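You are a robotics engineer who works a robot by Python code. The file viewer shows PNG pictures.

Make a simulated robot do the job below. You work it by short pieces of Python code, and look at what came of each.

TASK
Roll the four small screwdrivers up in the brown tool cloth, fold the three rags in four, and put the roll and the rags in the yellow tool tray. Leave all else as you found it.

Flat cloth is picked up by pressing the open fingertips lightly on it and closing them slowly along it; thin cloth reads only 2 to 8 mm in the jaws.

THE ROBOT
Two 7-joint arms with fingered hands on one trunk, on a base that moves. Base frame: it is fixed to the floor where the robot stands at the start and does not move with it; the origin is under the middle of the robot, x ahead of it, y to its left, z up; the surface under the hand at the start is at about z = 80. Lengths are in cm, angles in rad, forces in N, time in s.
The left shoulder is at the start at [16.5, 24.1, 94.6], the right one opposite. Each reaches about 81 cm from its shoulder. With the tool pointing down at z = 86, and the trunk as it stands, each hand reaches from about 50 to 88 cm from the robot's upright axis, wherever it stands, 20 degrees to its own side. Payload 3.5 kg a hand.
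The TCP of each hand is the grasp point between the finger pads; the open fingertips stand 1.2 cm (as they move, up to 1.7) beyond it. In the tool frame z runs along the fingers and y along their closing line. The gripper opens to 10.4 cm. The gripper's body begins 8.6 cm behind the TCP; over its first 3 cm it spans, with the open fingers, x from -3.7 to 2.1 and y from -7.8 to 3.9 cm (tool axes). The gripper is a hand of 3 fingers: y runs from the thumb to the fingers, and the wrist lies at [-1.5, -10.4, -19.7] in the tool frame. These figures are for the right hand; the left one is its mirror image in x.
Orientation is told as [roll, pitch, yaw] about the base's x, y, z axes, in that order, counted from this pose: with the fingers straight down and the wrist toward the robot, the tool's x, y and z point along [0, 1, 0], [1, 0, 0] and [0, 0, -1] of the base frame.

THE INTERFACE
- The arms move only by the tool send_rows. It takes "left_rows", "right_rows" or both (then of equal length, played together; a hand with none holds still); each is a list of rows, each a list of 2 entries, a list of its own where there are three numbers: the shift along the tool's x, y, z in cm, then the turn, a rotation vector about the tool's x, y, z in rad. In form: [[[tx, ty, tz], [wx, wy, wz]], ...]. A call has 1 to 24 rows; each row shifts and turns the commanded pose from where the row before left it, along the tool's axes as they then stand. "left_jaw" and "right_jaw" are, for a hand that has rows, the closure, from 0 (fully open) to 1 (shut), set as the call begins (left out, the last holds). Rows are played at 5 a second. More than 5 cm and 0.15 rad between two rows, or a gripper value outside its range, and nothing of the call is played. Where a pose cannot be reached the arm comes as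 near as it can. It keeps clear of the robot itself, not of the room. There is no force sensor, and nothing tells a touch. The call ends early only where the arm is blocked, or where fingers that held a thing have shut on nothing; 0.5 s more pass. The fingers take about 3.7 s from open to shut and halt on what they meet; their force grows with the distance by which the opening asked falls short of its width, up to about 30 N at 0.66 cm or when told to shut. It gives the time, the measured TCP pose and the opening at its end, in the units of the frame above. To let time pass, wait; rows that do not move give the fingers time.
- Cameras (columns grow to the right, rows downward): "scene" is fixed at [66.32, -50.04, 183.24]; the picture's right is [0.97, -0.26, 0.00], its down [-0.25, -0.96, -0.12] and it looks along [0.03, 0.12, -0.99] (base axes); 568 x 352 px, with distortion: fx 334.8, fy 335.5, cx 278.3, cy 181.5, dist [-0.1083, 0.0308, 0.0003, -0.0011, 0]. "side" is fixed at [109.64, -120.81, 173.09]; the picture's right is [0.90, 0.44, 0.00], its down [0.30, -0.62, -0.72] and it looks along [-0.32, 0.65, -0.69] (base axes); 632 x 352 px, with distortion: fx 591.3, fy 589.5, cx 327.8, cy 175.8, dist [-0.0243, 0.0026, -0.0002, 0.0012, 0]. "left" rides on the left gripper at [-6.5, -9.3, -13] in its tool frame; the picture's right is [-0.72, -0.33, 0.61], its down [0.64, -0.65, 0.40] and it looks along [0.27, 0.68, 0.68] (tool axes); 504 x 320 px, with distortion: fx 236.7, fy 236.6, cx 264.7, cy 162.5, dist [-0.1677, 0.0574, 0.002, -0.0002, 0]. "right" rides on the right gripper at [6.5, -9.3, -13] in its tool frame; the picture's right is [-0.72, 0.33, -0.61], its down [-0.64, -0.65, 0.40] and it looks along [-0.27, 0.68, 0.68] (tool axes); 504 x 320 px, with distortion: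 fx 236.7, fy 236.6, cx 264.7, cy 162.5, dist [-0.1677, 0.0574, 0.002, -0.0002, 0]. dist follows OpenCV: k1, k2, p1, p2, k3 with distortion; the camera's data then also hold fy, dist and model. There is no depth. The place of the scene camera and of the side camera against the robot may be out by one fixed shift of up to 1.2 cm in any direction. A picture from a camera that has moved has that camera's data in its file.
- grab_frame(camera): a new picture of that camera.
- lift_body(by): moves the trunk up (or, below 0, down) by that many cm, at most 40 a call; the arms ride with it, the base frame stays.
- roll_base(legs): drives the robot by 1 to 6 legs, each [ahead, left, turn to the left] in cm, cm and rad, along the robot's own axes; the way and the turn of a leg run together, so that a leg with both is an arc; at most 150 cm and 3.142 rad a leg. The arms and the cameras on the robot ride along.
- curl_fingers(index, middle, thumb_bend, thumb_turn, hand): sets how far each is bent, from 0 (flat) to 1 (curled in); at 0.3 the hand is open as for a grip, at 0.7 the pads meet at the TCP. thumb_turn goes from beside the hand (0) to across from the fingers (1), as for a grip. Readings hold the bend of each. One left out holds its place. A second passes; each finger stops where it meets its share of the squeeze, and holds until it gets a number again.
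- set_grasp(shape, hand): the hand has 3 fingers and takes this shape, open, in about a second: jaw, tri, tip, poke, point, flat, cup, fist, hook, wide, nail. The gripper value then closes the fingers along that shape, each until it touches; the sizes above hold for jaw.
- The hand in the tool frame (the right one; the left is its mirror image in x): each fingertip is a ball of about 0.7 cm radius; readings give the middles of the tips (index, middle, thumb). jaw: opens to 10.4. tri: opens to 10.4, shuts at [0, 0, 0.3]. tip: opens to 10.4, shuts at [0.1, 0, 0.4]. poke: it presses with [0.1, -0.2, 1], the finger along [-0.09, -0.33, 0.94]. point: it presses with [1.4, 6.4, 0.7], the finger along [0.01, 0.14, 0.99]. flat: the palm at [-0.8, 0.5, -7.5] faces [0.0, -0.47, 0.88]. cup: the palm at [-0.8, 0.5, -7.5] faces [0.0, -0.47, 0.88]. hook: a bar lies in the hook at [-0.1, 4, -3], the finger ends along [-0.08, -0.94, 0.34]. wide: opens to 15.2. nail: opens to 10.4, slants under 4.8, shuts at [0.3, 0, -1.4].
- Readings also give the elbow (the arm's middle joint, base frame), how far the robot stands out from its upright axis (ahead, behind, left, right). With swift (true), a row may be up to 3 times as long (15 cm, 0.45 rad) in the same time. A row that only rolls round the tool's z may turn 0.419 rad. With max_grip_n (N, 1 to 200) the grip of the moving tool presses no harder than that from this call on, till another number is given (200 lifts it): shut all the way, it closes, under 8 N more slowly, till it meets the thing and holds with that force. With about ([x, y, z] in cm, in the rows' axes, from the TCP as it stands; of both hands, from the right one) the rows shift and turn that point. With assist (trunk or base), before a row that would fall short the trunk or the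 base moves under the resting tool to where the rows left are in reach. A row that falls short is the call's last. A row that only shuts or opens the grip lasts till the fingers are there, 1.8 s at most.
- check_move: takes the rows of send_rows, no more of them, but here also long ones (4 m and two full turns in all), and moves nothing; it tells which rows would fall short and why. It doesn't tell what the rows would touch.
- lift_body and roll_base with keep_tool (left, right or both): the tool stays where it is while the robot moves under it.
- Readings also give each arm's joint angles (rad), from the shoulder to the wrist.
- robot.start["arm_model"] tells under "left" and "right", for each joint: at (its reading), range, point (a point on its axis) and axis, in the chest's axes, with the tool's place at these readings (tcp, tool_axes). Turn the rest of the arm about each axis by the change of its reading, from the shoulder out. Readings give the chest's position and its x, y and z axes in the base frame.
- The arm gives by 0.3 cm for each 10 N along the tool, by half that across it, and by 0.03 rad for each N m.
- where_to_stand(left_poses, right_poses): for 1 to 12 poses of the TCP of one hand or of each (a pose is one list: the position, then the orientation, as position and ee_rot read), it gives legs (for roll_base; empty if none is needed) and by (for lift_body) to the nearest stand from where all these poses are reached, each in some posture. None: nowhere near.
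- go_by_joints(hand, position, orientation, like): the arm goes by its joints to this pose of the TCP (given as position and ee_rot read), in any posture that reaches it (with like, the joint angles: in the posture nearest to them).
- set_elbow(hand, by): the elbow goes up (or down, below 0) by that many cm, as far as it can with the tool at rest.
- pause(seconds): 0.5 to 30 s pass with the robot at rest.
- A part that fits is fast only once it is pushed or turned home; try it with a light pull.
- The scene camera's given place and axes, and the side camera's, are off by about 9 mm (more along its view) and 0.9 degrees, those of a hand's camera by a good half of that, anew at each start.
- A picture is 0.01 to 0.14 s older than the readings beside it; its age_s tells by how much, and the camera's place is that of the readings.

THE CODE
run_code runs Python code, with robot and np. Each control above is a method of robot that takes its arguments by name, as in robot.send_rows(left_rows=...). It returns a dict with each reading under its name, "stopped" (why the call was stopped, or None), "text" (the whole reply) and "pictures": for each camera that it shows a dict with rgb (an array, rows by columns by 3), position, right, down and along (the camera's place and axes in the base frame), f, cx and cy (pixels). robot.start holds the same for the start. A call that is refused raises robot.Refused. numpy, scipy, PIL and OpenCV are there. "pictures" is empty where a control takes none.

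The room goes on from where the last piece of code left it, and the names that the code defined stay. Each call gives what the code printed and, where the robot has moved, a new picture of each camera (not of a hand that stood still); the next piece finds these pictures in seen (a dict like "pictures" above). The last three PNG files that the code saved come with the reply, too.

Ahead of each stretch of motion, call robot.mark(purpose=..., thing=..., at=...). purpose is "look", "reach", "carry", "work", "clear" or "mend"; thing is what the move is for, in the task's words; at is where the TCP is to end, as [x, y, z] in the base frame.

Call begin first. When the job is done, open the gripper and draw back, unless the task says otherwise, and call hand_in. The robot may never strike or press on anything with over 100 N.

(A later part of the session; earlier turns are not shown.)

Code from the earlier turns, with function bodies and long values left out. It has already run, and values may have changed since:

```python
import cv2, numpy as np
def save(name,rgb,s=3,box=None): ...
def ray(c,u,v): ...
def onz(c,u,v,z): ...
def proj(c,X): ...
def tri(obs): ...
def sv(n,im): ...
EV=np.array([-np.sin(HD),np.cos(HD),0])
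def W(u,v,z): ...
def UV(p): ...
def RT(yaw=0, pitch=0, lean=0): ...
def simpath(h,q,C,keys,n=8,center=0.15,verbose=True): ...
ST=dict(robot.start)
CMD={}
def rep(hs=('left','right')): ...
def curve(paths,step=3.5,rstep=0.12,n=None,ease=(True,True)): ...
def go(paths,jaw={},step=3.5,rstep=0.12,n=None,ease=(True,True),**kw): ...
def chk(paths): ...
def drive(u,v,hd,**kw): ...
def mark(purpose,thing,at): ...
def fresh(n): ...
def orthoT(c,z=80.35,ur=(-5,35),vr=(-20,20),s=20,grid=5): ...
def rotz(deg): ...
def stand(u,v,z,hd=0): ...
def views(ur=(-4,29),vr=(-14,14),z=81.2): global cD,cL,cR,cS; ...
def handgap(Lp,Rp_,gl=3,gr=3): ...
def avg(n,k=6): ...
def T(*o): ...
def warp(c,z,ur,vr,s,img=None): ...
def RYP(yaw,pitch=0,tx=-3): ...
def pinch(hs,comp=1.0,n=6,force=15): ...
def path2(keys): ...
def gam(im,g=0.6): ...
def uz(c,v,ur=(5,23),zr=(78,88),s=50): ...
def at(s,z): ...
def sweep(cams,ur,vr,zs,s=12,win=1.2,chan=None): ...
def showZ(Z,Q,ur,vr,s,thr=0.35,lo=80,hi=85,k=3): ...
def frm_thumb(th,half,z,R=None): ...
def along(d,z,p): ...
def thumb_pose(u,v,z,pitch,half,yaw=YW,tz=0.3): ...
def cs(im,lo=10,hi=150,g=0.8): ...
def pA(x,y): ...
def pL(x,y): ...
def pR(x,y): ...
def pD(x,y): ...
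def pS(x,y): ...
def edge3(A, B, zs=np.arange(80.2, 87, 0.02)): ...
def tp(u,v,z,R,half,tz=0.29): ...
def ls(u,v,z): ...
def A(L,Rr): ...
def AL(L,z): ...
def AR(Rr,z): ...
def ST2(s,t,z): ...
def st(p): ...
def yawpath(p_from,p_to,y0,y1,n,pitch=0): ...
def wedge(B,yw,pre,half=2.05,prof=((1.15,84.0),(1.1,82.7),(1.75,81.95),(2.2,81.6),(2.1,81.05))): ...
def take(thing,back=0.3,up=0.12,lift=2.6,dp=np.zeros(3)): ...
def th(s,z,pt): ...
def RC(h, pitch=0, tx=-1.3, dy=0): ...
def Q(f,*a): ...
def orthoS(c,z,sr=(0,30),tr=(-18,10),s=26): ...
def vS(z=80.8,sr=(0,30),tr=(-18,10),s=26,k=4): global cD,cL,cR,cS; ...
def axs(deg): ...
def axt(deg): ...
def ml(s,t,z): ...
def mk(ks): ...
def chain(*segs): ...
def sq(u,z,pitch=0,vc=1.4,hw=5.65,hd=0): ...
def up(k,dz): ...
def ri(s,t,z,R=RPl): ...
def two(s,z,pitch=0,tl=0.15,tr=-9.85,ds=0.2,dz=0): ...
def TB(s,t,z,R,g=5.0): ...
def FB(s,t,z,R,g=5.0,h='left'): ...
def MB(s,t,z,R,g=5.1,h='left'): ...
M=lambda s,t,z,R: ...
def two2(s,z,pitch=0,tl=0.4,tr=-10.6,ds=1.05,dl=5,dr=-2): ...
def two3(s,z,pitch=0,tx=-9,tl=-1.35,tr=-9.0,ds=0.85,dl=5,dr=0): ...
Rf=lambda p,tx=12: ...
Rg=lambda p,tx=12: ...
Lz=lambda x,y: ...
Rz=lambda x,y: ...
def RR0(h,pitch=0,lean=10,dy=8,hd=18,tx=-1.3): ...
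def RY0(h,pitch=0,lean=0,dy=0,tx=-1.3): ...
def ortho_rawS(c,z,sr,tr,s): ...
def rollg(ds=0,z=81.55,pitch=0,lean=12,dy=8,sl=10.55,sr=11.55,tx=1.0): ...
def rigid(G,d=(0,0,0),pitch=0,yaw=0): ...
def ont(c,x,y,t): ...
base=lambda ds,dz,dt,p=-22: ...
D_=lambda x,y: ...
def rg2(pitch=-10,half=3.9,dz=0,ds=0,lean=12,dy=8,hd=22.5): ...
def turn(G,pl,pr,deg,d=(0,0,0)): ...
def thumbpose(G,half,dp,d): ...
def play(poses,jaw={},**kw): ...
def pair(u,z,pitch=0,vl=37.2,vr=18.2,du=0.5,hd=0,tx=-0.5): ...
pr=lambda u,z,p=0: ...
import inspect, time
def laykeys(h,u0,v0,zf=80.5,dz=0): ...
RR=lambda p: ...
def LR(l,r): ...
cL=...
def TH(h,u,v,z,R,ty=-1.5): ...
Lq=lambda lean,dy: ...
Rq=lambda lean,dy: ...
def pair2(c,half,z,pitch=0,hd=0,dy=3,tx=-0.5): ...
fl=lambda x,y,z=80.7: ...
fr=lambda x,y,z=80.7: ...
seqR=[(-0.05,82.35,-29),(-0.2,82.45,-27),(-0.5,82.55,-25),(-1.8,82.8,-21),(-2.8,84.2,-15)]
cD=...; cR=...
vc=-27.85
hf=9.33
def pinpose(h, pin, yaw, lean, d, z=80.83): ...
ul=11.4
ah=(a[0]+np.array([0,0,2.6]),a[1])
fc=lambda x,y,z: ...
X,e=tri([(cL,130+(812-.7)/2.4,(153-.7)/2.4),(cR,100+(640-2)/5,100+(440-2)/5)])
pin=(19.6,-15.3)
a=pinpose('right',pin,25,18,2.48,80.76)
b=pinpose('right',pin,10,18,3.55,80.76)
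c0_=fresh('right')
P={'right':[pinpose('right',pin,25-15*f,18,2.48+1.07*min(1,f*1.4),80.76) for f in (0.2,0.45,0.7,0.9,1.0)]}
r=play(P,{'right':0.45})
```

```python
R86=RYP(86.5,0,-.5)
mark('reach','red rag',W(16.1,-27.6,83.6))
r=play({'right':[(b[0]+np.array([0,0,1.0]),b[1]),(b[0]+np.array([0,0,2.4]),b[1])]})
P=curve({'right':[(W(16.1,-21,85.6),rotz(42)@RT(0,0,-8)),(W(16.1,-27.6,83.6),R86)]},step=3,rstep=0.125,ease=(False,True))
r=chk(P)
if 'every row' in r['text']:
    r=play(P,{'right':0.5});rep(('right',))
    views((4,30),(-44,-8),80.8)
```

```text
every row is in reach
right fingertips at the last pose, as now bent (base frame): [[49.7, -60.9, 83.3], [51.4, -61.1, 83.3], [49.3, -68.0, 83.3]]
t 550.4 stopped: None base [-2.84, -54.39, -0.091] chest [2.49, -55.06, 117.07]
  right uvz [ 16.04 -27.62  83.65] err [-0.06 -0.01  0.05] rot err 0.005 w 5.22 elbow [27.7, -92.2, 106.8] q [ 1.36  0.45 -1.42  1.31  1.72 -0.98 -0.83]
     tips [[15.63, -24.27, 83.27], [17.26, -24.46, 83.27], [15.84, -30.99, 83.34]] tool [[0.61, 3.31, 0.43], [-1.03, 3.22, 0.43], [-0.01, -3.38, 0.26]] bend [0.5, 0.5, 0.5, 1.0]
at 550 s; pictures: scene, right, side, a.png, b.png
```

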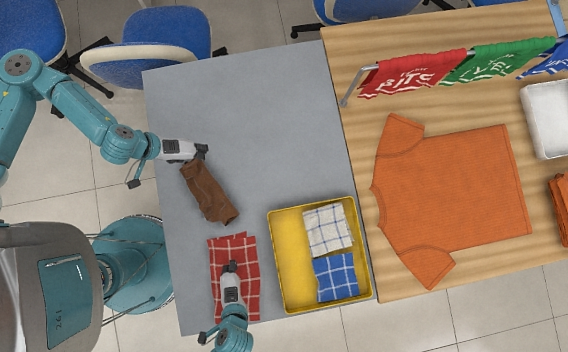

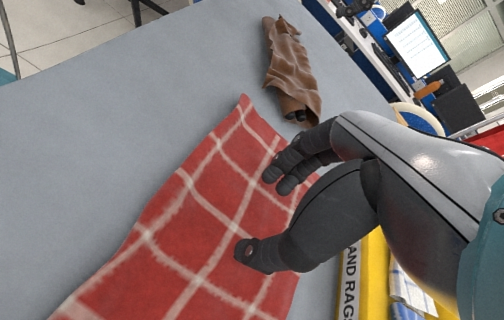

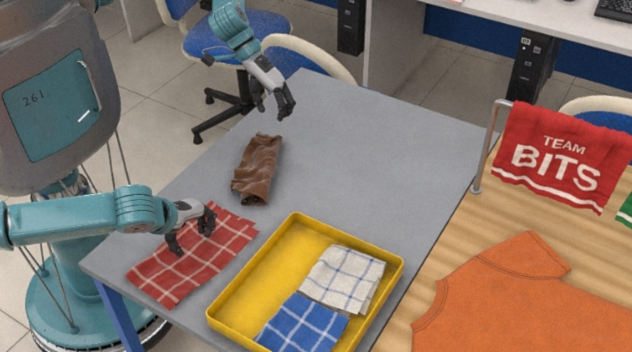

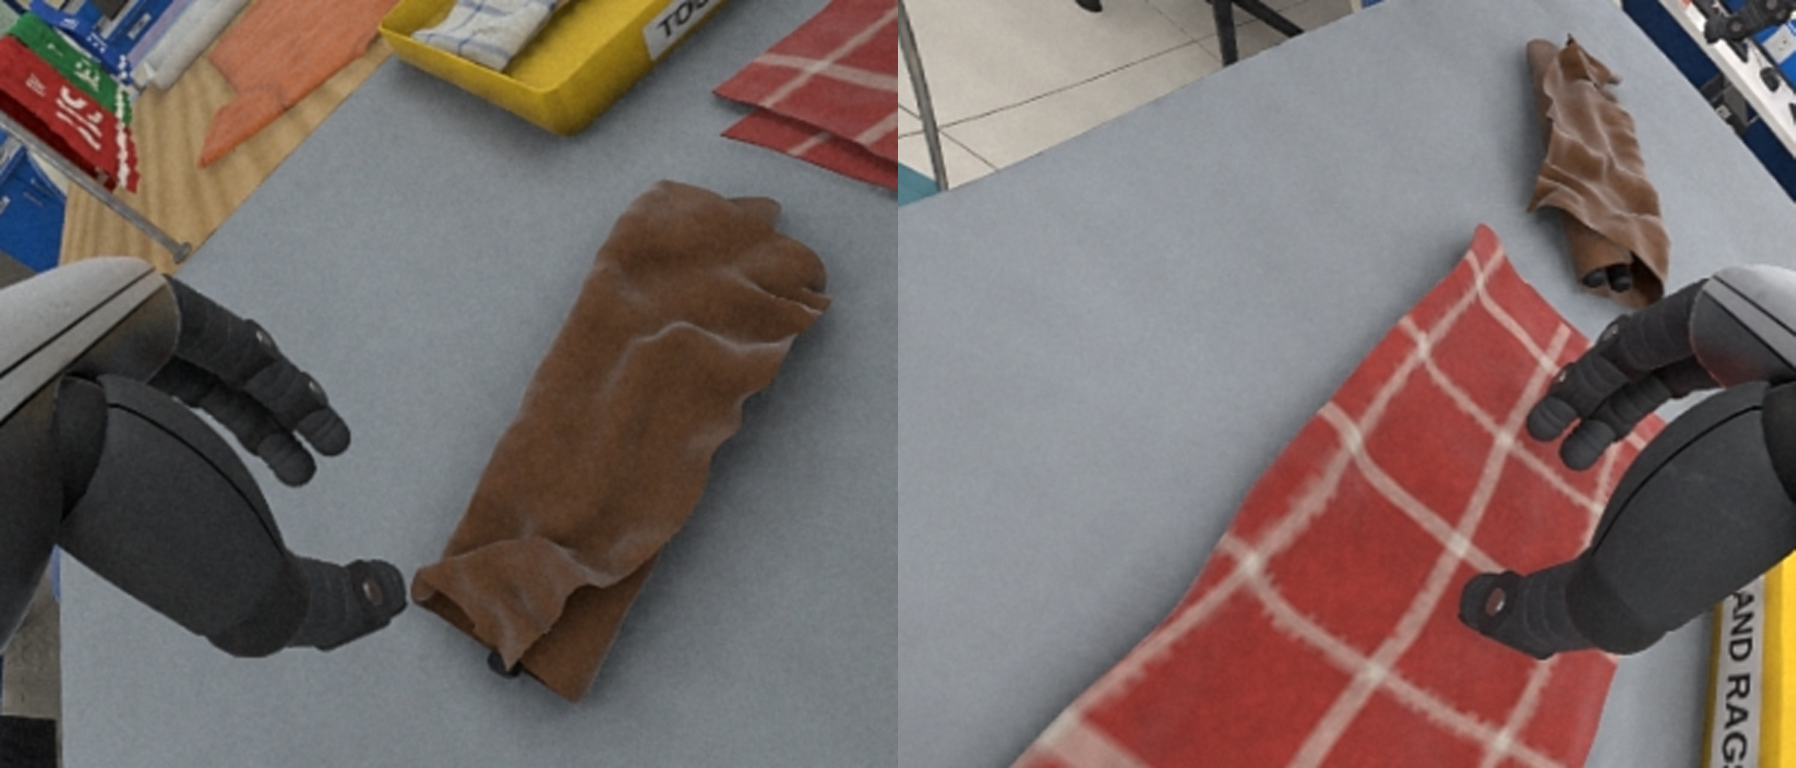

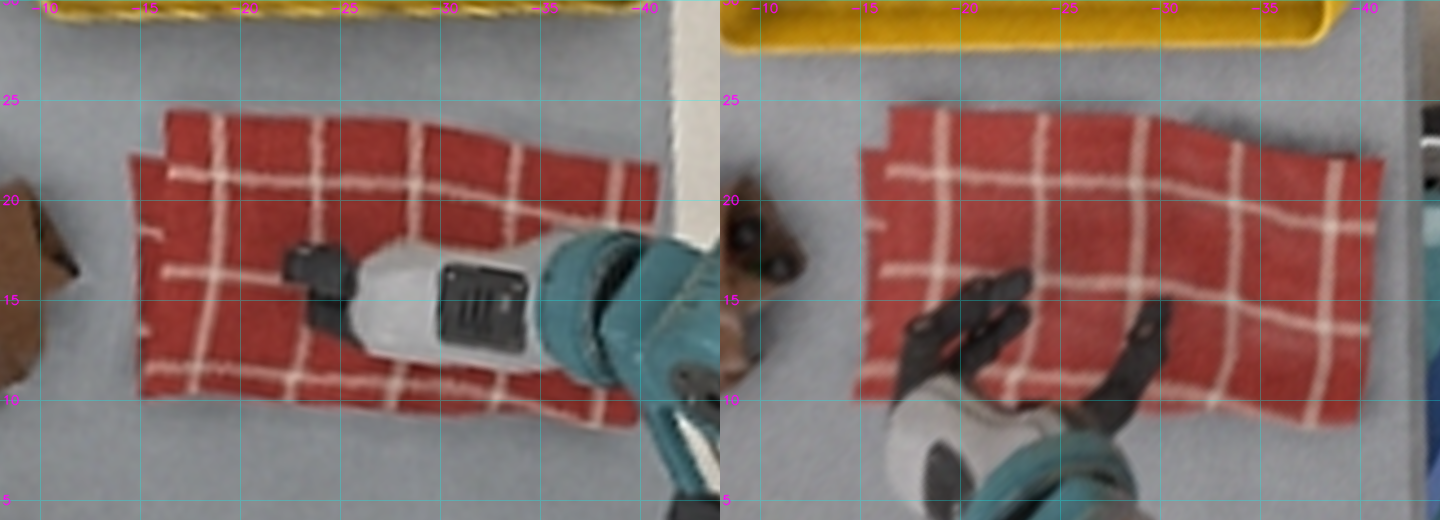

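```python
mark('reach','red rag',W(16.2,-27.5,81.15))
r=go({'right':[(W(16.2,-27.5,82.2),R86),(W(16.2,-27.5,81.15),R86)]},n=5,ease=(False,True));rep(('right',))
mark('work','fold the red rag in four',W(16.35,-24.9,81.15))
pinch(('right',),2.6,12,12);rep(('right',))
views((4,30),(-44,-8),80.8);save('c.png',cR['rgb'],4,(80,60,380,320))
```

```text
t 551.6 stopped: None base [-2.84, -54.39, -0.091] chest [2.46, -55.05, 117.08]
  right uvz [ 16.17 -27.47  81.36] err [-0.03  0.04  0.21] rot err 0.005 w 5.22 elbow [27.6, -91.5, 105.7] q [ 1.31  0.43 -1.42  1.26  1.71 -0.96 -0.87]
     tips [[15.77, -24.12, 80.97], [17.4, -24.32, 80.97], [15.96, -30.84, 81.06]] tool [[0.61, 3.31, 0.43], [-1.03, 3.22, 0.43], [-0.01, -3.38, 0.26]] bend [0.5, 0.5, 0.5, 1.0]
t 554.5 stopped: None base [-2.84, -54.39, -0.091] chest [2.4, -55.05, 117.2]
  right uvz [ 16.31 -24.82  81.48] err [-0.04  0.09  0.33] rot err 0.004 w 0.0 elbow [28.5, -89.5, 106.0] q [ 1.34  0.36 -1.45  1.21  1.71 -0.93 -0.84]
     tips [[15.68, -24.76, 81.14], [17.49, -24.76, 81.06], [16.34, -26.17, 81.09]] tool [[0.63, 0.02, 0.34], [-1.18, 0.13, 0.42], [-0.12, -1.35, 0.37]] bend [0.7, 0.71, 0.7, 1.0]
at 554 s; pictures: scene, right, side, a.png, b.png, c.png
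```

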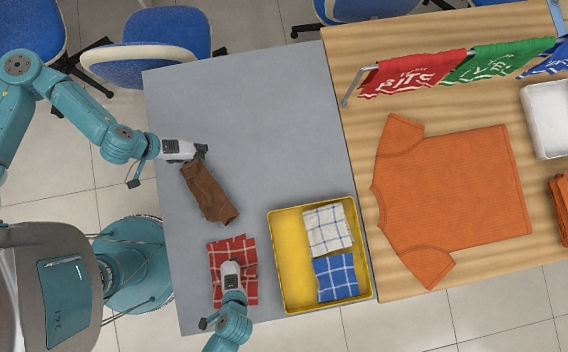

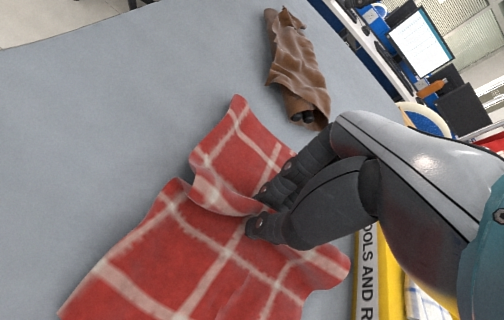

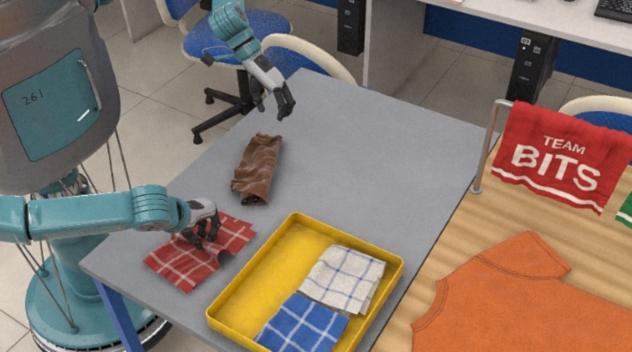

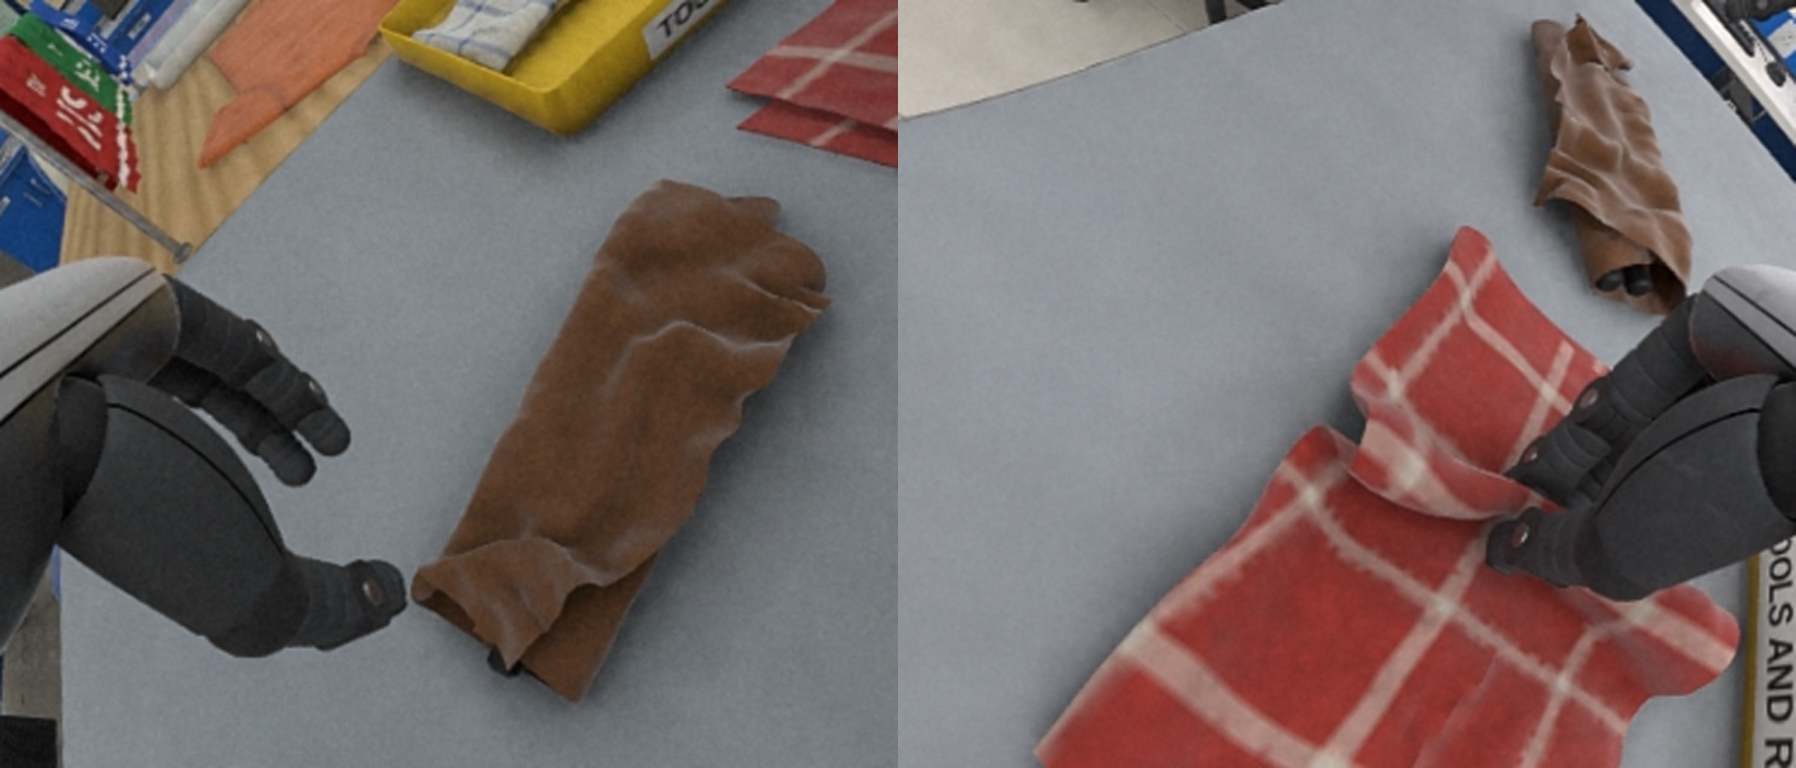

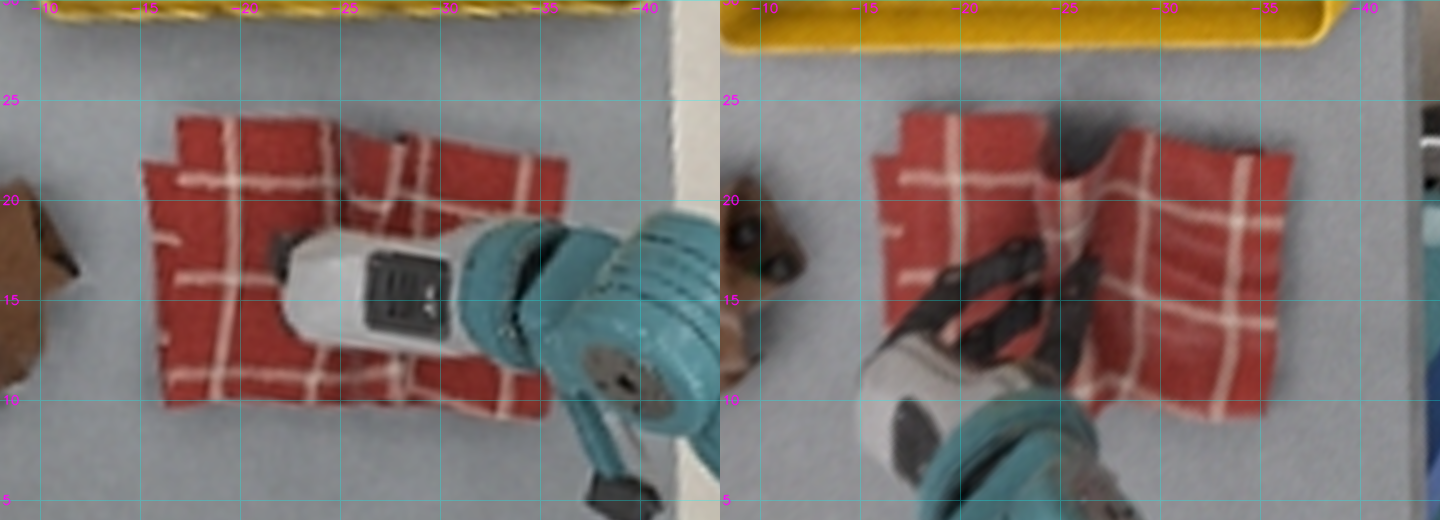

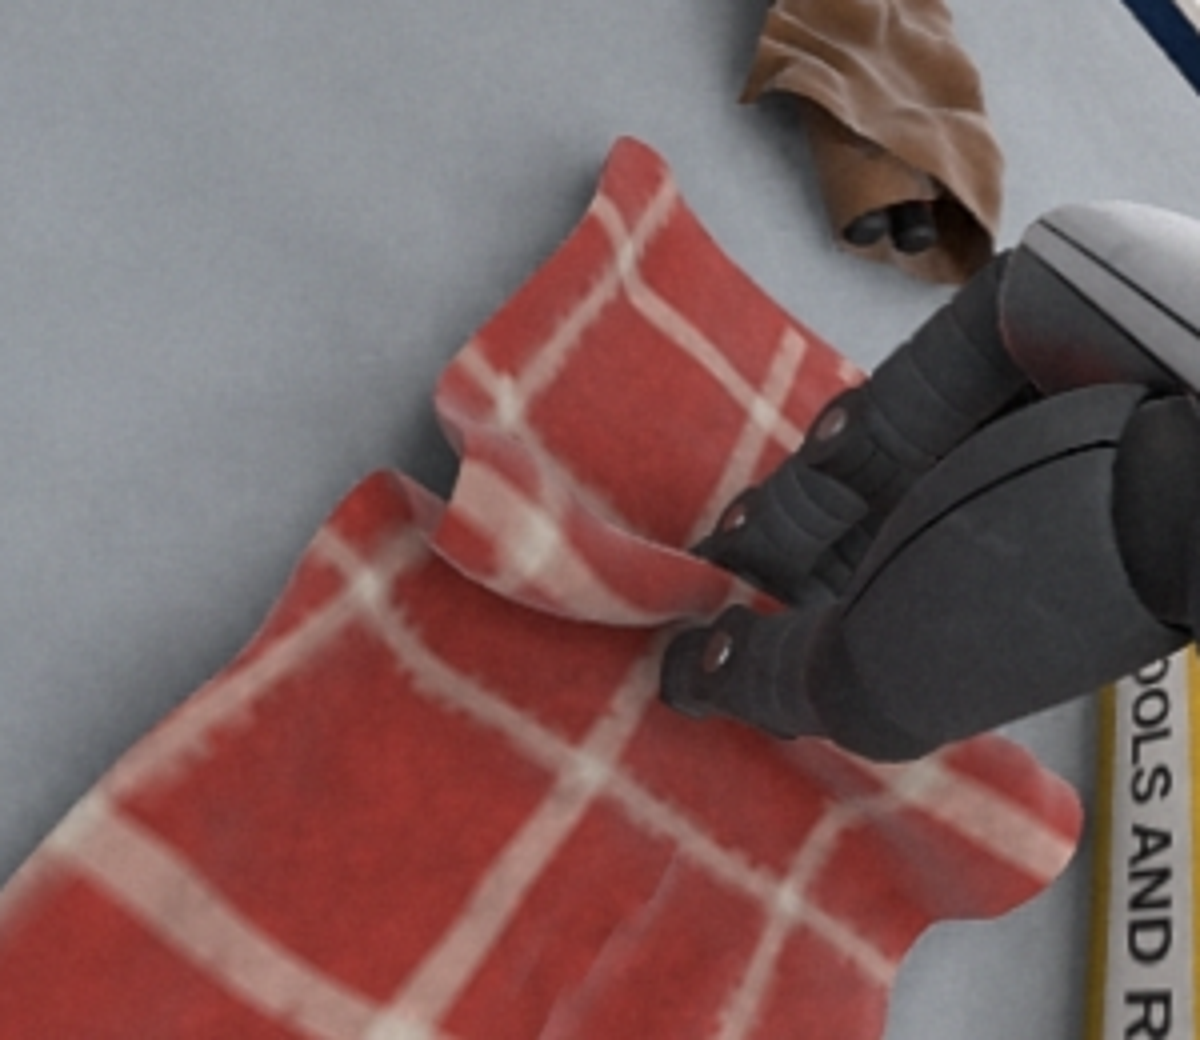

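```python
mark('work','fold the red rag in four',W(16.3,-25.5,93.5))
r=go({'right':[(W(16.35,-25.1,86),R86),(W(16.3,-25.5,93.5),R86)]},step=1.6,ease=(True,False));rep(('right',))
views((4,30),(-44,-8),80.8);save('c.png',cD['rgb'],6,(120,150,300,320))
def rollpair(c,z,hd,pitch=0,half=6.25,lean=12,dy=8):
    c0=W(c[0],c[1],z);e=rotz(hd)@EV
    return {'left':(c0+e*half,RR0('left',pitch,lean,dy,hd)),'right':(c0-e*half,RR0('right',pitch,lean,dy,hd))}
for bu,bv in ((-27,-12),(-27,-18),(-32,-14),(-36,-12)):
    C=stand(bu,bv,117);out=[]
    for h in ('left','right'):
        ks=[rollpair((14,0.3),88,25),rollpair((14,0.3),81.5,25),rollpair((15,0),91,25),rollpair((33.5,-25),91,0,-5),rollpair((33.5,-25),84,0,-10)]
        q,res=simpath(h,np.array([1.3,0.5,-1.4,1.6,0.6,-1.2,1.0]),C,[(str(i),)+k[h] for i,k in enumerate(ks)],verbose=False);out.append(np.round(res,2).tolist())
    q,res=simpath('right',np.array([1.56,0.33,-1.52,0.78,0.37,-0.48,1.19]),C,[('a',W(50,-25.5,99.5),RR(-34)),('b',W(55,-25.5,99.5),RR(-34))],verbose=False)
    print(bu,bv,out,np.round(res,2).tolist())
```

```text
t 556.9 stopped: None base [-2.84, -54.39, -0.091] chest [2.46, -55.05, 117.16]
  right uvz [ 16.27 -25.49  93.63] err [-0.03  0.01  0.13] rot err 0.005 w 0.0 elbow [29.2, -91.9, 111.9] q [ 1.53  0.43 -1.39  1.38  1.77 -1.1  -0.67]
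     tips [[15.64, -25.43, 93.29], [17.36, -25.36, 93.32], [16.3, -26.84, 93.24]] tool [[0.63, 0.02, 0.34], [-1.08, 0.2, 0.31], [-0.12, -1.35, 0.37]] bend [0.7, 0.71, 0.7, 1.0]
-27 -12 [[[4.31, 0.02], [3.65, 0.02], [4.61, 0.02], [0.0, 0.02], [0.0, 0.53]], [[0.0, 0.55], [0.0, 0.56], [0.0, 0.55], [0.0, 0.53], [0.0, 0.77]]] [[0.0, 0.75], [0.0, 0.58]]
-27 -18 [[[5.3, 0.02], [4.56, 0.02], [5.69, 0.02], [1.47, 0.02], [0.0, 0.7]], [[0.0, 0.56], [0.0, 0.55], [0.0, 0.55], [0.0, 0.64], [0.0, 0.78]]] [[0.0, 0.61], [0.0, 0.4]]
-32 -14 [[[0.0, 0.08], [0.0, 0.09], [0.0, 0.08], [0.0, 0.19], [0.0, 0.5]], [[0.0, 0.66], [0.0, 0.64], [0.0, 0.64], [0.0, 0.74], [0.0, 1.03]]] [[0.0, 0.54], [3.44, 0.02]]
-36 -12 [[[0.0, 0.23], [0.0, 0.24], [0.0, 0.24], [0.0, 0.33], [0.0, 0.3]], [[0.0, 0.68], [0.0, 0.65], [0.0, 0.66], [0.0, 0.75], [0.0, 0.97]]] [[2.21, 0.02], [9.06, 0.02]]
at 557 s; pictures: scene, right, side, a.png, b.png, c.png
```

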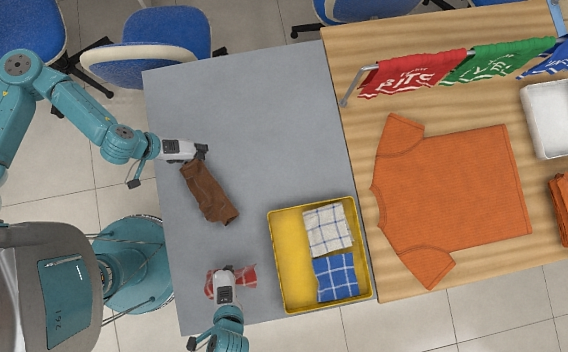

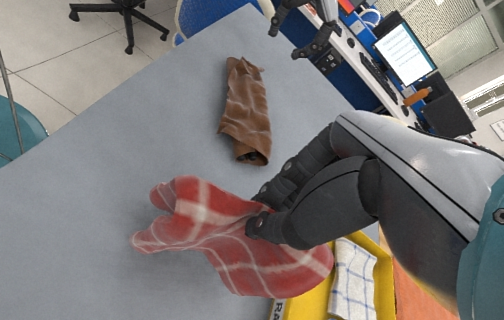

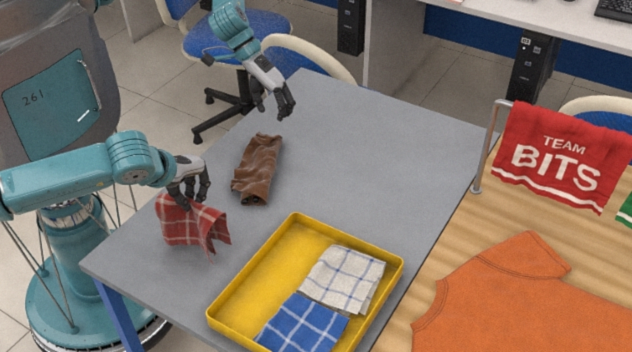

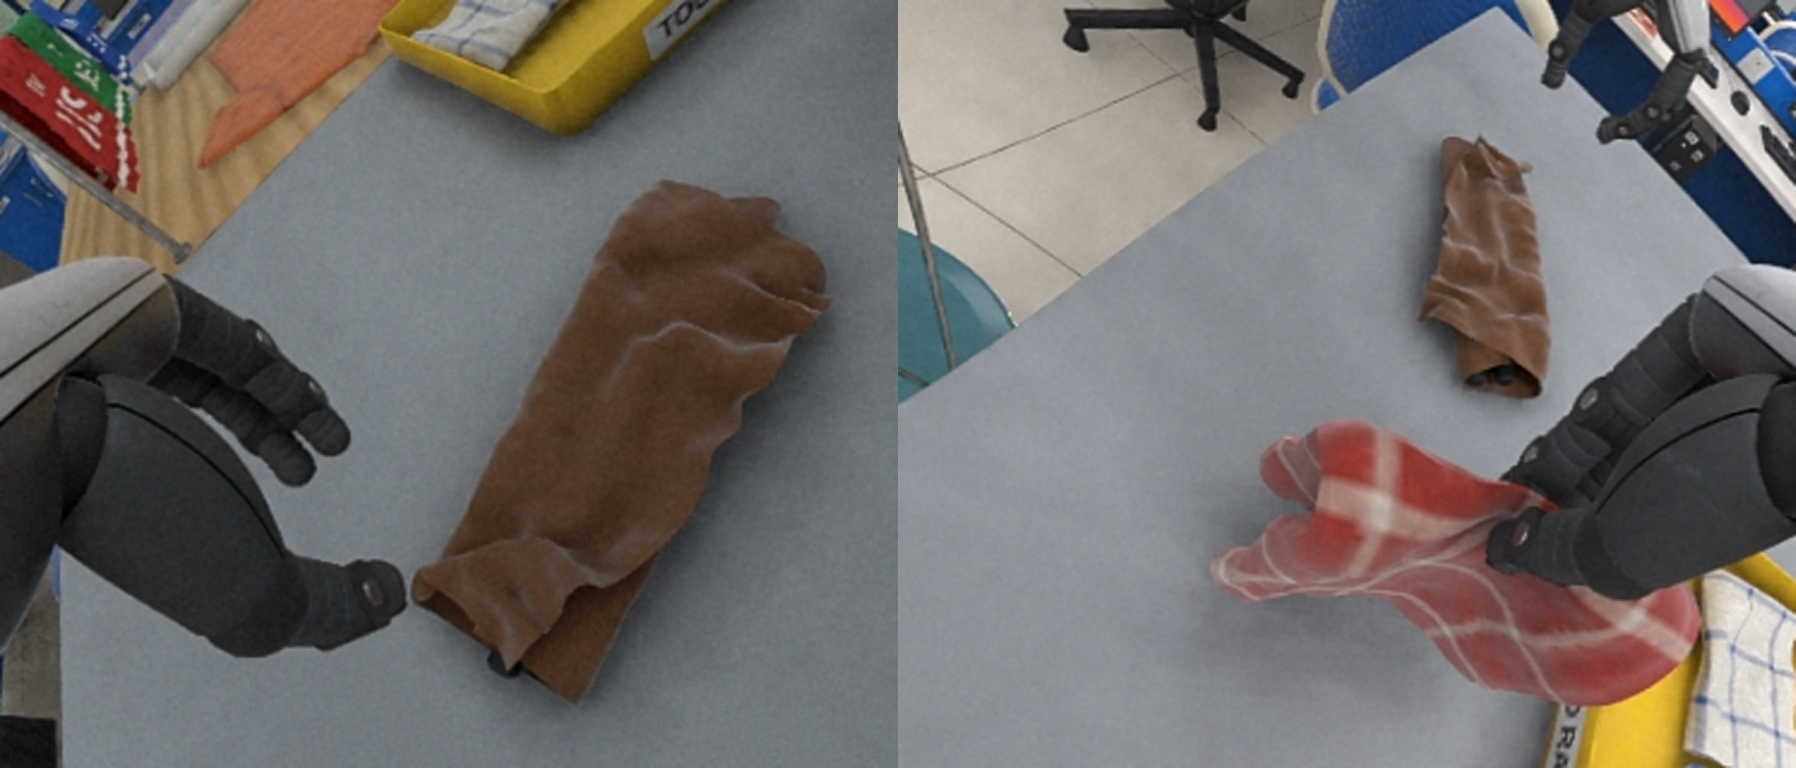

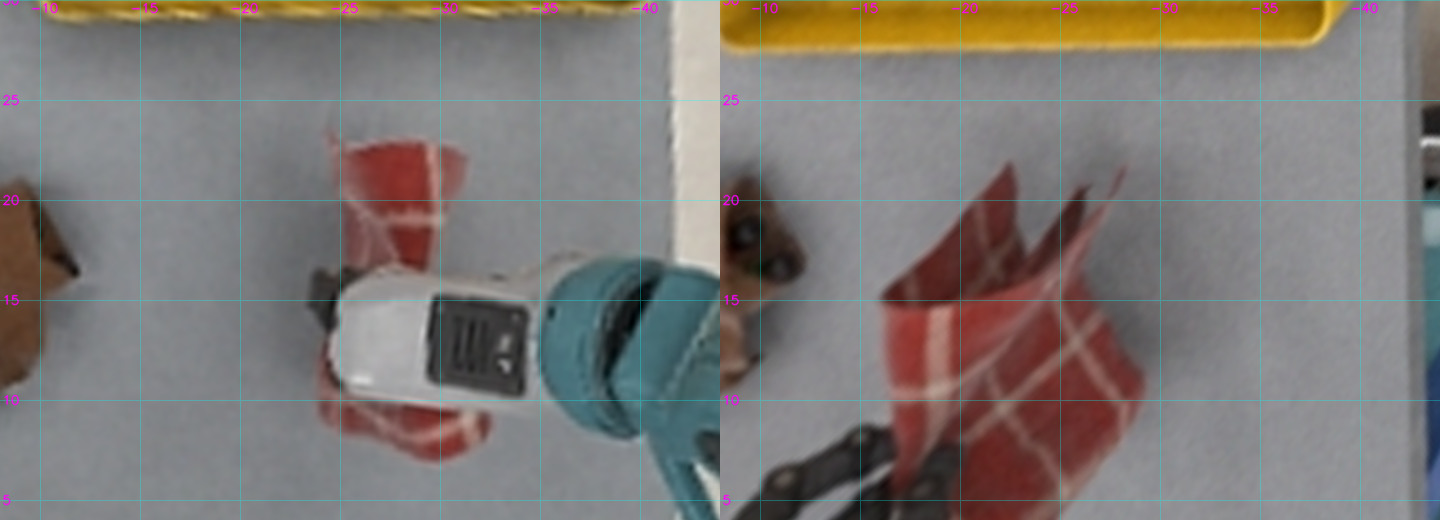

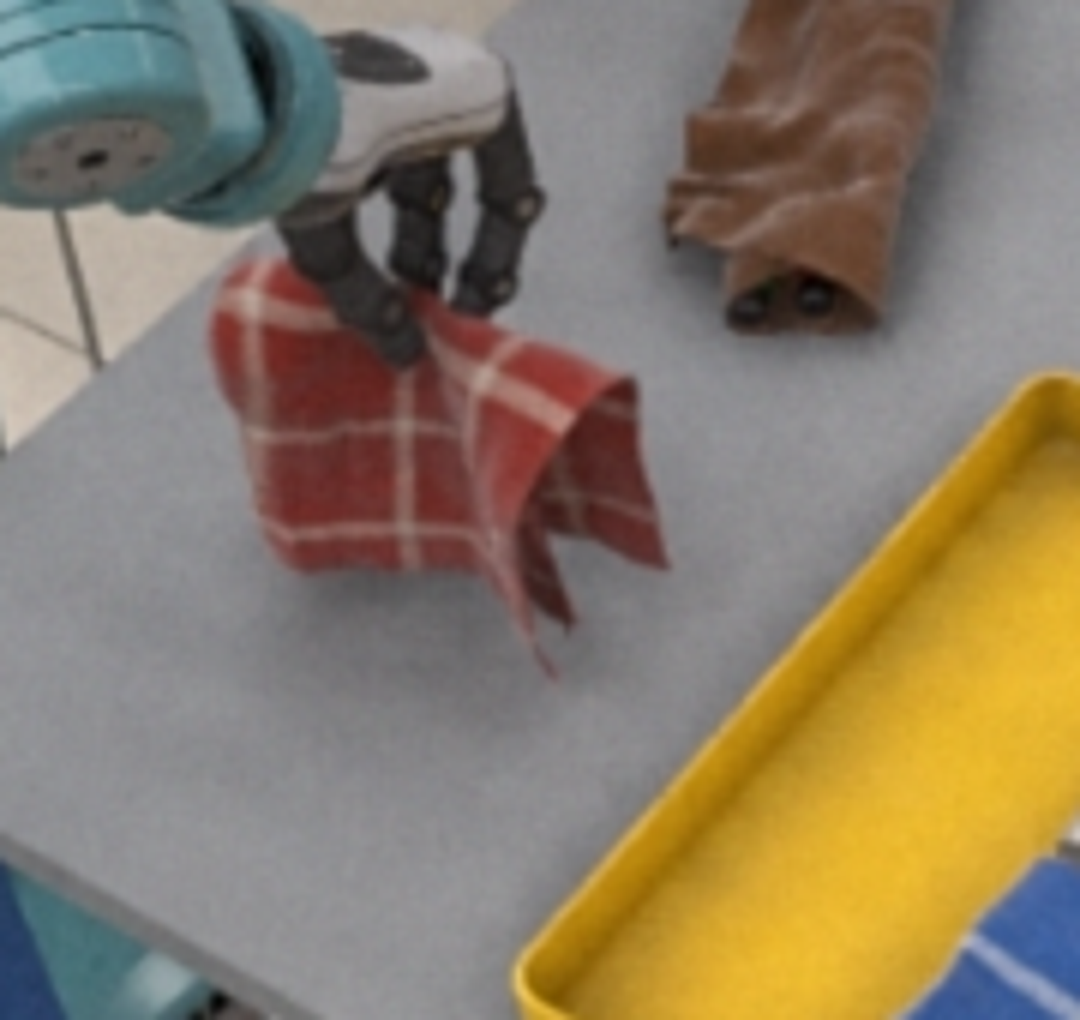

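```python
bu,bv=UV(np.r_[ST['robot x, y, heading'][:2],0])[:2];tb=(-26.8,-17)
du,dv=tb[0]-bu,tb[1]-bv;print(bu,bv,du,dv)
mark('carry','folded red rag to the yellow tray',W(55,-25,99.3))
P=curve({'right':[(W(18.5,-26.5,97.5),RYP(68,-3,-.5)),(W(31,-29,99.5),RYP(28,-17,-.5)),(W(55-du,-25-dv,99.3),RR(-34))]},step=3.4,rstep=0.11)
print(len(P['right']))
r=chk(P)
if 'every row' in r['text']:
    r=play(P);rep(('right',))
    r=drive(tb[0],tb[1],0);rep()
    time.sleep(2)
    cS=avg('scene',4);cD=avg('side',4);cR=fresh('right')
    save('a.png',cD['rgb'],6,(290,200,450,352));save('b.png',cS['rgb'],10,(320,200,420,300));save('c.png',cR['rgb'],4,(80,130,360,320))
```

```text
-37.266865921893015 -22.359615478796794 10.466865921893014 5.359615478796794
17
every row is in reach
right fingertips at the last pose, as now bent (base frame): [[78.2, -69.1, 99.2], [78.1, -70.8, 99.2], [76.9, -69.7, 98.3]]
t 561.1 stopped: None base [-2.84, -54.39, -0.091] chest [2.48, -55.05, 117.09]
  right uvz [ 44.52 -30.31  99.37] err [-0.01  0.05  0.07] rot err 0.005 w 0.0 elbow [32.1, -79.6, 111.8] q [ 1.54  0.02 -1.38  0.6   0.24 -0.62  1.18]
     tips [[44.72, -29.71, 99.17], [44.96, -31.42, 99.06], [43.65, -30.54, 98.31]] tool [[0.6, 0.05, 0.28], [-1.11, 0.19, 0.51], [-0.23, -1.32, 0.38]] bend [0.71, 0.71, 0.7, 1.0]
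t 562.9 stopped: None base [7.92, -50.38, -0.099] chest [13.3, -50.82, 117.1]
  left uvz [21.45 13.06 91.09] err [0. 0. 0.] rot err 0.000 w 3.92 elbow [30.5, -0.2, 111.3] q [ 1.13  1.26 -1.12  2.2   0.8  -1.17  1.02]
     tips [[24.18, 12.46, 90.76], [24.15, 14.19, 90.78], [18.71, 13.08, 90.7]] tool [[-0.6, 2.72, 0.4], [1.13, 2.69, 0.38], [0.02, -2.75, 0.32]] bend [0.55, 0.55, 0.54, 1.0]
  right uvz [ 54.9  -25.31  99.42] err [0. 0. 0.] rot err 0.000 w 0.0 elbow [42.9, -75.5, 111.8] q [ 1.54  0.02 -1.38  0.6   0.24 -0.62  1.18]
     tips [[55.1, -24.71, 99.22], [55.34, -26.42, 99.11], [54.03, -25.54, 98.36]] tool [[0.6, 0.05, 0.28], [-1.11, 0.19, 0.51], [-0.23, -1.32, 0.38]] bend [0.71, 0.71, 0.7, 1.0]
at 564 s; pictures: scene, right, left, side, a.png, b.png, c.png
```

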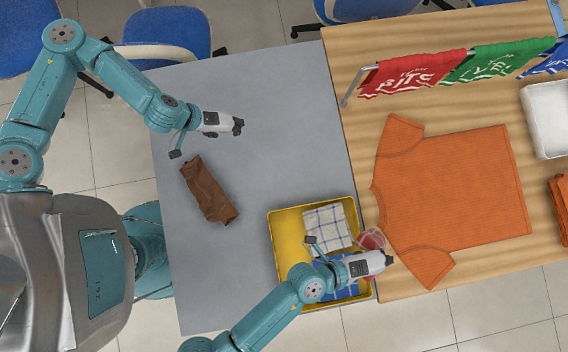

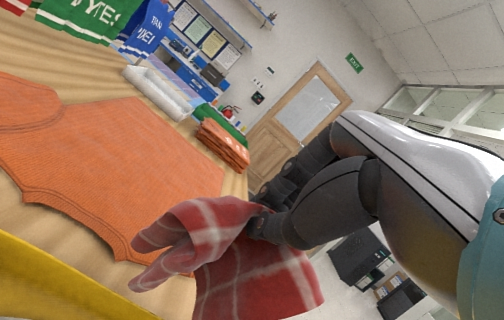

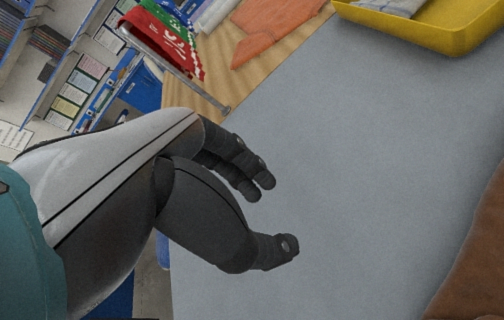

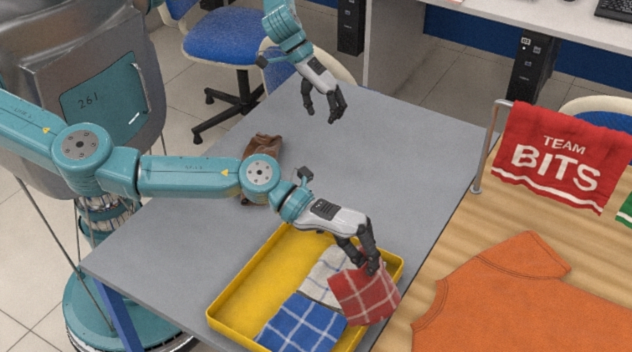

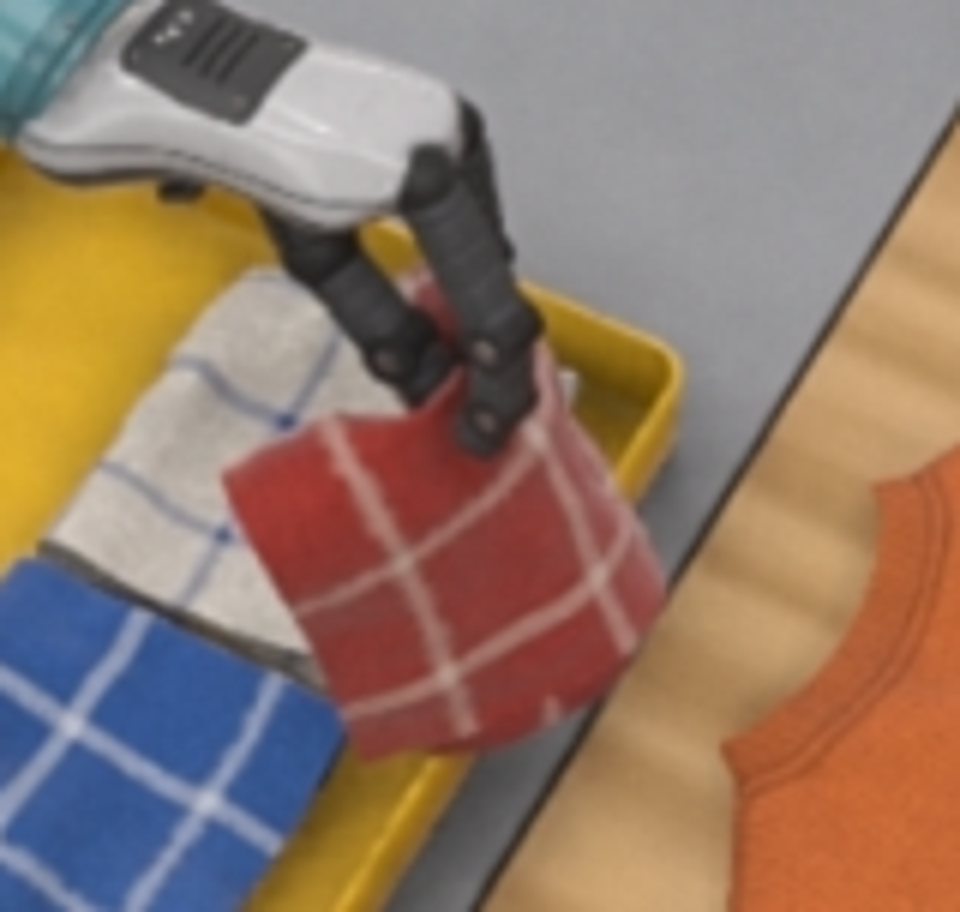

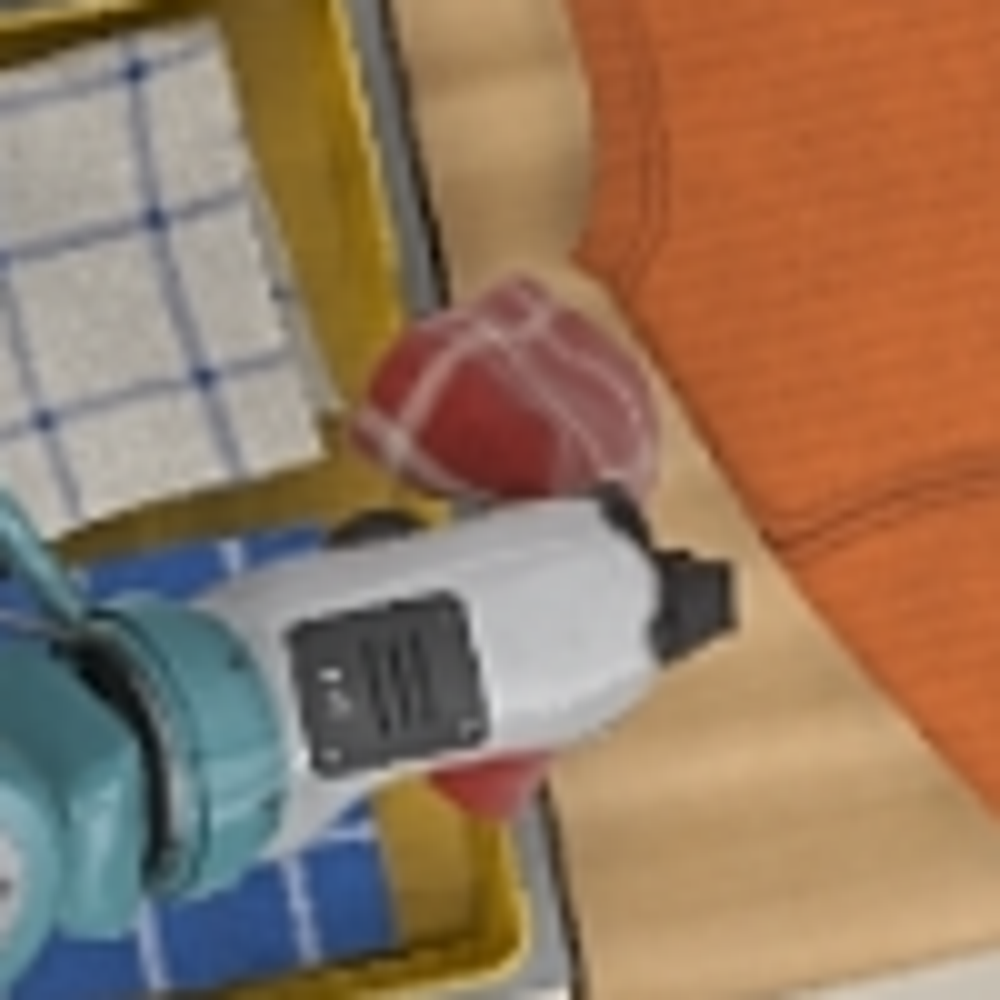

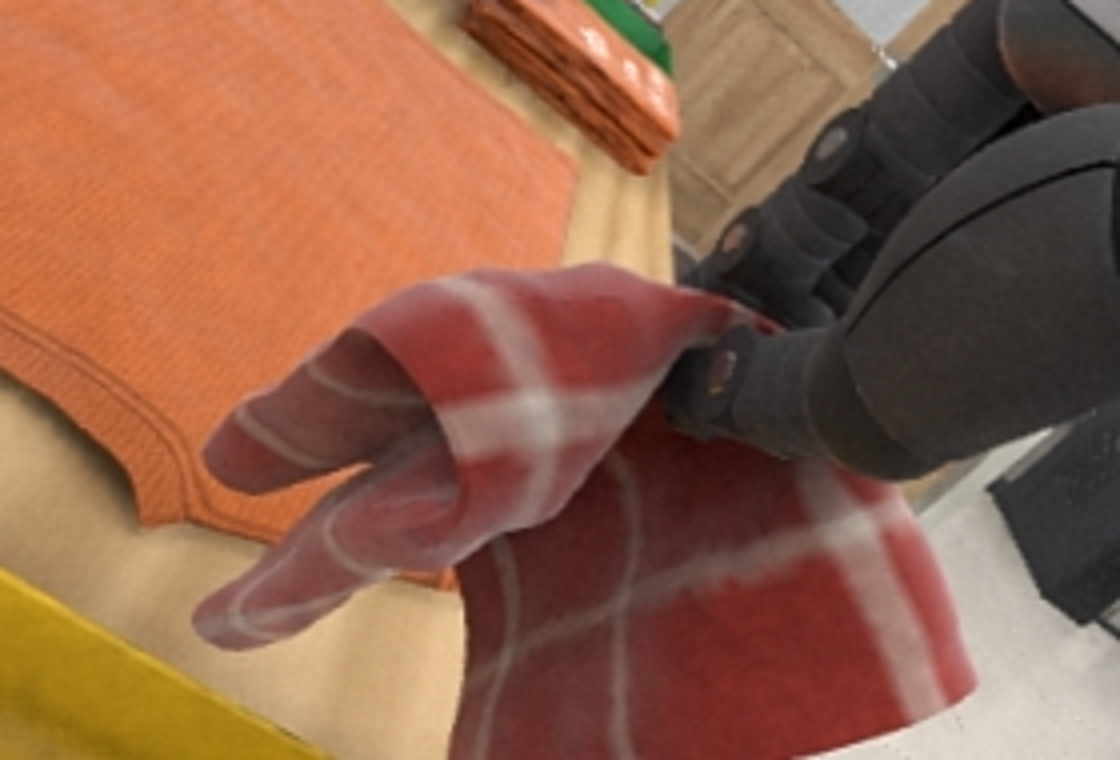

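```python
X,e=tri([(cR,80+975/4,130+690/4),(cD,290+225/6,200+475/6)]);print('top R',UV(X),e);TR_=X
o,d=ray(cD,350,326)
for v in (-28,-30,-31,-32,-33,-34):
    t=(v-UV(o)[1])/(d@EV);p=o+t*d;print(UV(p),np.linalg.norm(p-TR_).round(1),np.linalg.norm(p-CMD['right'][0]).round(1),proj(cR,p).round(0))
for z in (84,85,86,87): p=onz(cR,80+205/4,130+625/4,z);print('rear L',UV(p),np.linalg.norm(p-CMD['right'][0]).round(1))
o,d=ray(cR,80+450/4,320)
for t in (18,20,22): p=o+t*d;print('rear bottom',UV(p),np.linalg.norm(p-CMD['right'][0]).round(1))
P=curve({'right':[(W(56.2,-25,98.3),RR(-44)),(W(56.2,-25,95.5),RR(-44))]},step=1.5,rstep=0.06);r=chk(P)
```

```text
top R [ 50.39 -30.92  98.7 ] [0.16, 0.16]
[ 53.34 -28.    83.69] 15.6 16.0 [167. 347.]
[ 54.41 -30.    87.29] 12.1 13.0 [210. 327.]
[ 54.95 -31.    89.1 ] 10.6 11.8 [231. 317.]
[ 55.49 -32.    90.9 ] 9.4 10.9 [252. 307.]
[ 56.02 -33.    92.7 ] 8.5 10.3 [272. 297.]
[ 56.56 -34.    94.5 ] 8.1 10.1 [291. 286.]
rear L [ 56.71 -22.46  84.  ] 15.8
rear L [ 55.89 -22.26  85.  ] 14.8
rear L [ 55.07 -22.07  86.  ] 13.8
rear L [ 54.25 -21.87  87.  ] 12.9
rear bottom [ 50.13 -25.35  92.17] 8.7
rear bottom [ 51.3  -26.13  90.75] 9.4
rear bottom [ 52.47 -26.92  89.33] 10.5
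every row is in reach
right fingertips at the last pose, as now bent (base frame): [[90.3, -64.9, 95.3], [90.4, -66.6, 95.3], [89.3, -65.6, 94.2]]
at 564 s; pictures: scene, side
```

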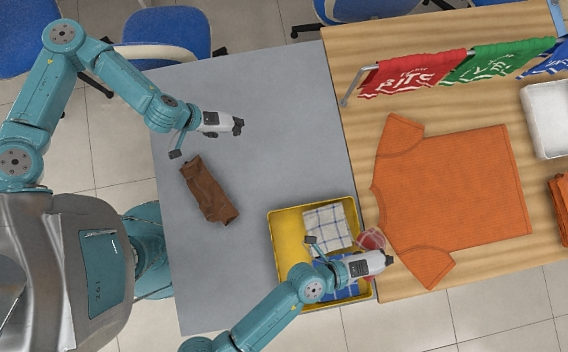

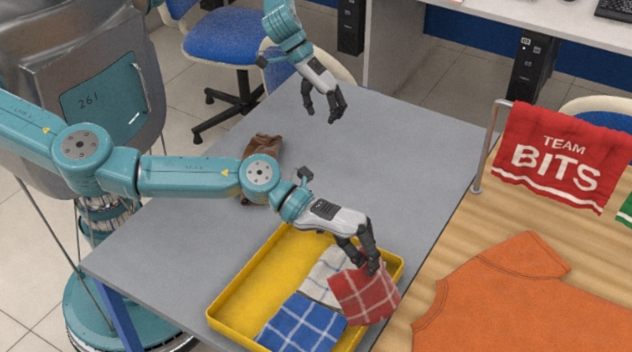

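```python
mark('carry','folded red rag into the yellow tray',W(42,-25,84.7))
seq=[(56.2,-25,98.0,-44),(56.2,-25,95.3,-44),(54.0,-25,92.8,-43),(50.5,-25,90.4,-40),(47,-25,88.3,-37),(44,-25,86.2,-35),(42.0,-25,84.7,-34)]
P=curve({'right':[(W(u,v,z),RR(p)) for u,v,z,p in seq]},step=1.45,rstep=0.06)
print(len(P['right']))
r=chk(P)
if 'every row' in r['text']:
    r=play(P);rep(('right',))
    cS=avg('scene',4);cD=avg('side',4);cR=fresh('right')
    save('a.png',cD['rgb'],6,(240,210,420,352));sv('b.png',orthoT(cS,82.5,(26,58),(-44,-6),s=25));save('c.png',cR['rgb'],3,(0,0,400,320))
```

```text
20
every row is in reach
right fingertips at the last pose, as now bent (base frame): [[76.1, -63.6, 84.4], [76.2, -65.3, 84.4], [74.9, -64.3, 83.6]]
t 569.0 stopped: None base [7.95, -50.36, -0.099] chest [13.39, -50.78, 117.06]
  right uvz [ 42.02 -24.99  84.66] err [ 0.02  0.   -0.04] rot err 0.006 w 0.0 elbow [36.5, -83.5, 99.7] q [ 1.09  0.3  -1.31  1.32 -0.28 -0.96  1.48]
     tips [[42.22, -24.39, 84.46], [42.47, -26.1, 84.34], [41.15, -25.22, 83.6]] tool [[0.6, 0.05, 0.28], [-1.11, 0.19, 0.51], [-0.23, -1.32, 0.38]] bend [0.7, 0.71, 0.7, 1.0]
at 569 s; pictures: scene, right, side, a.png, b.png, c.png
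```

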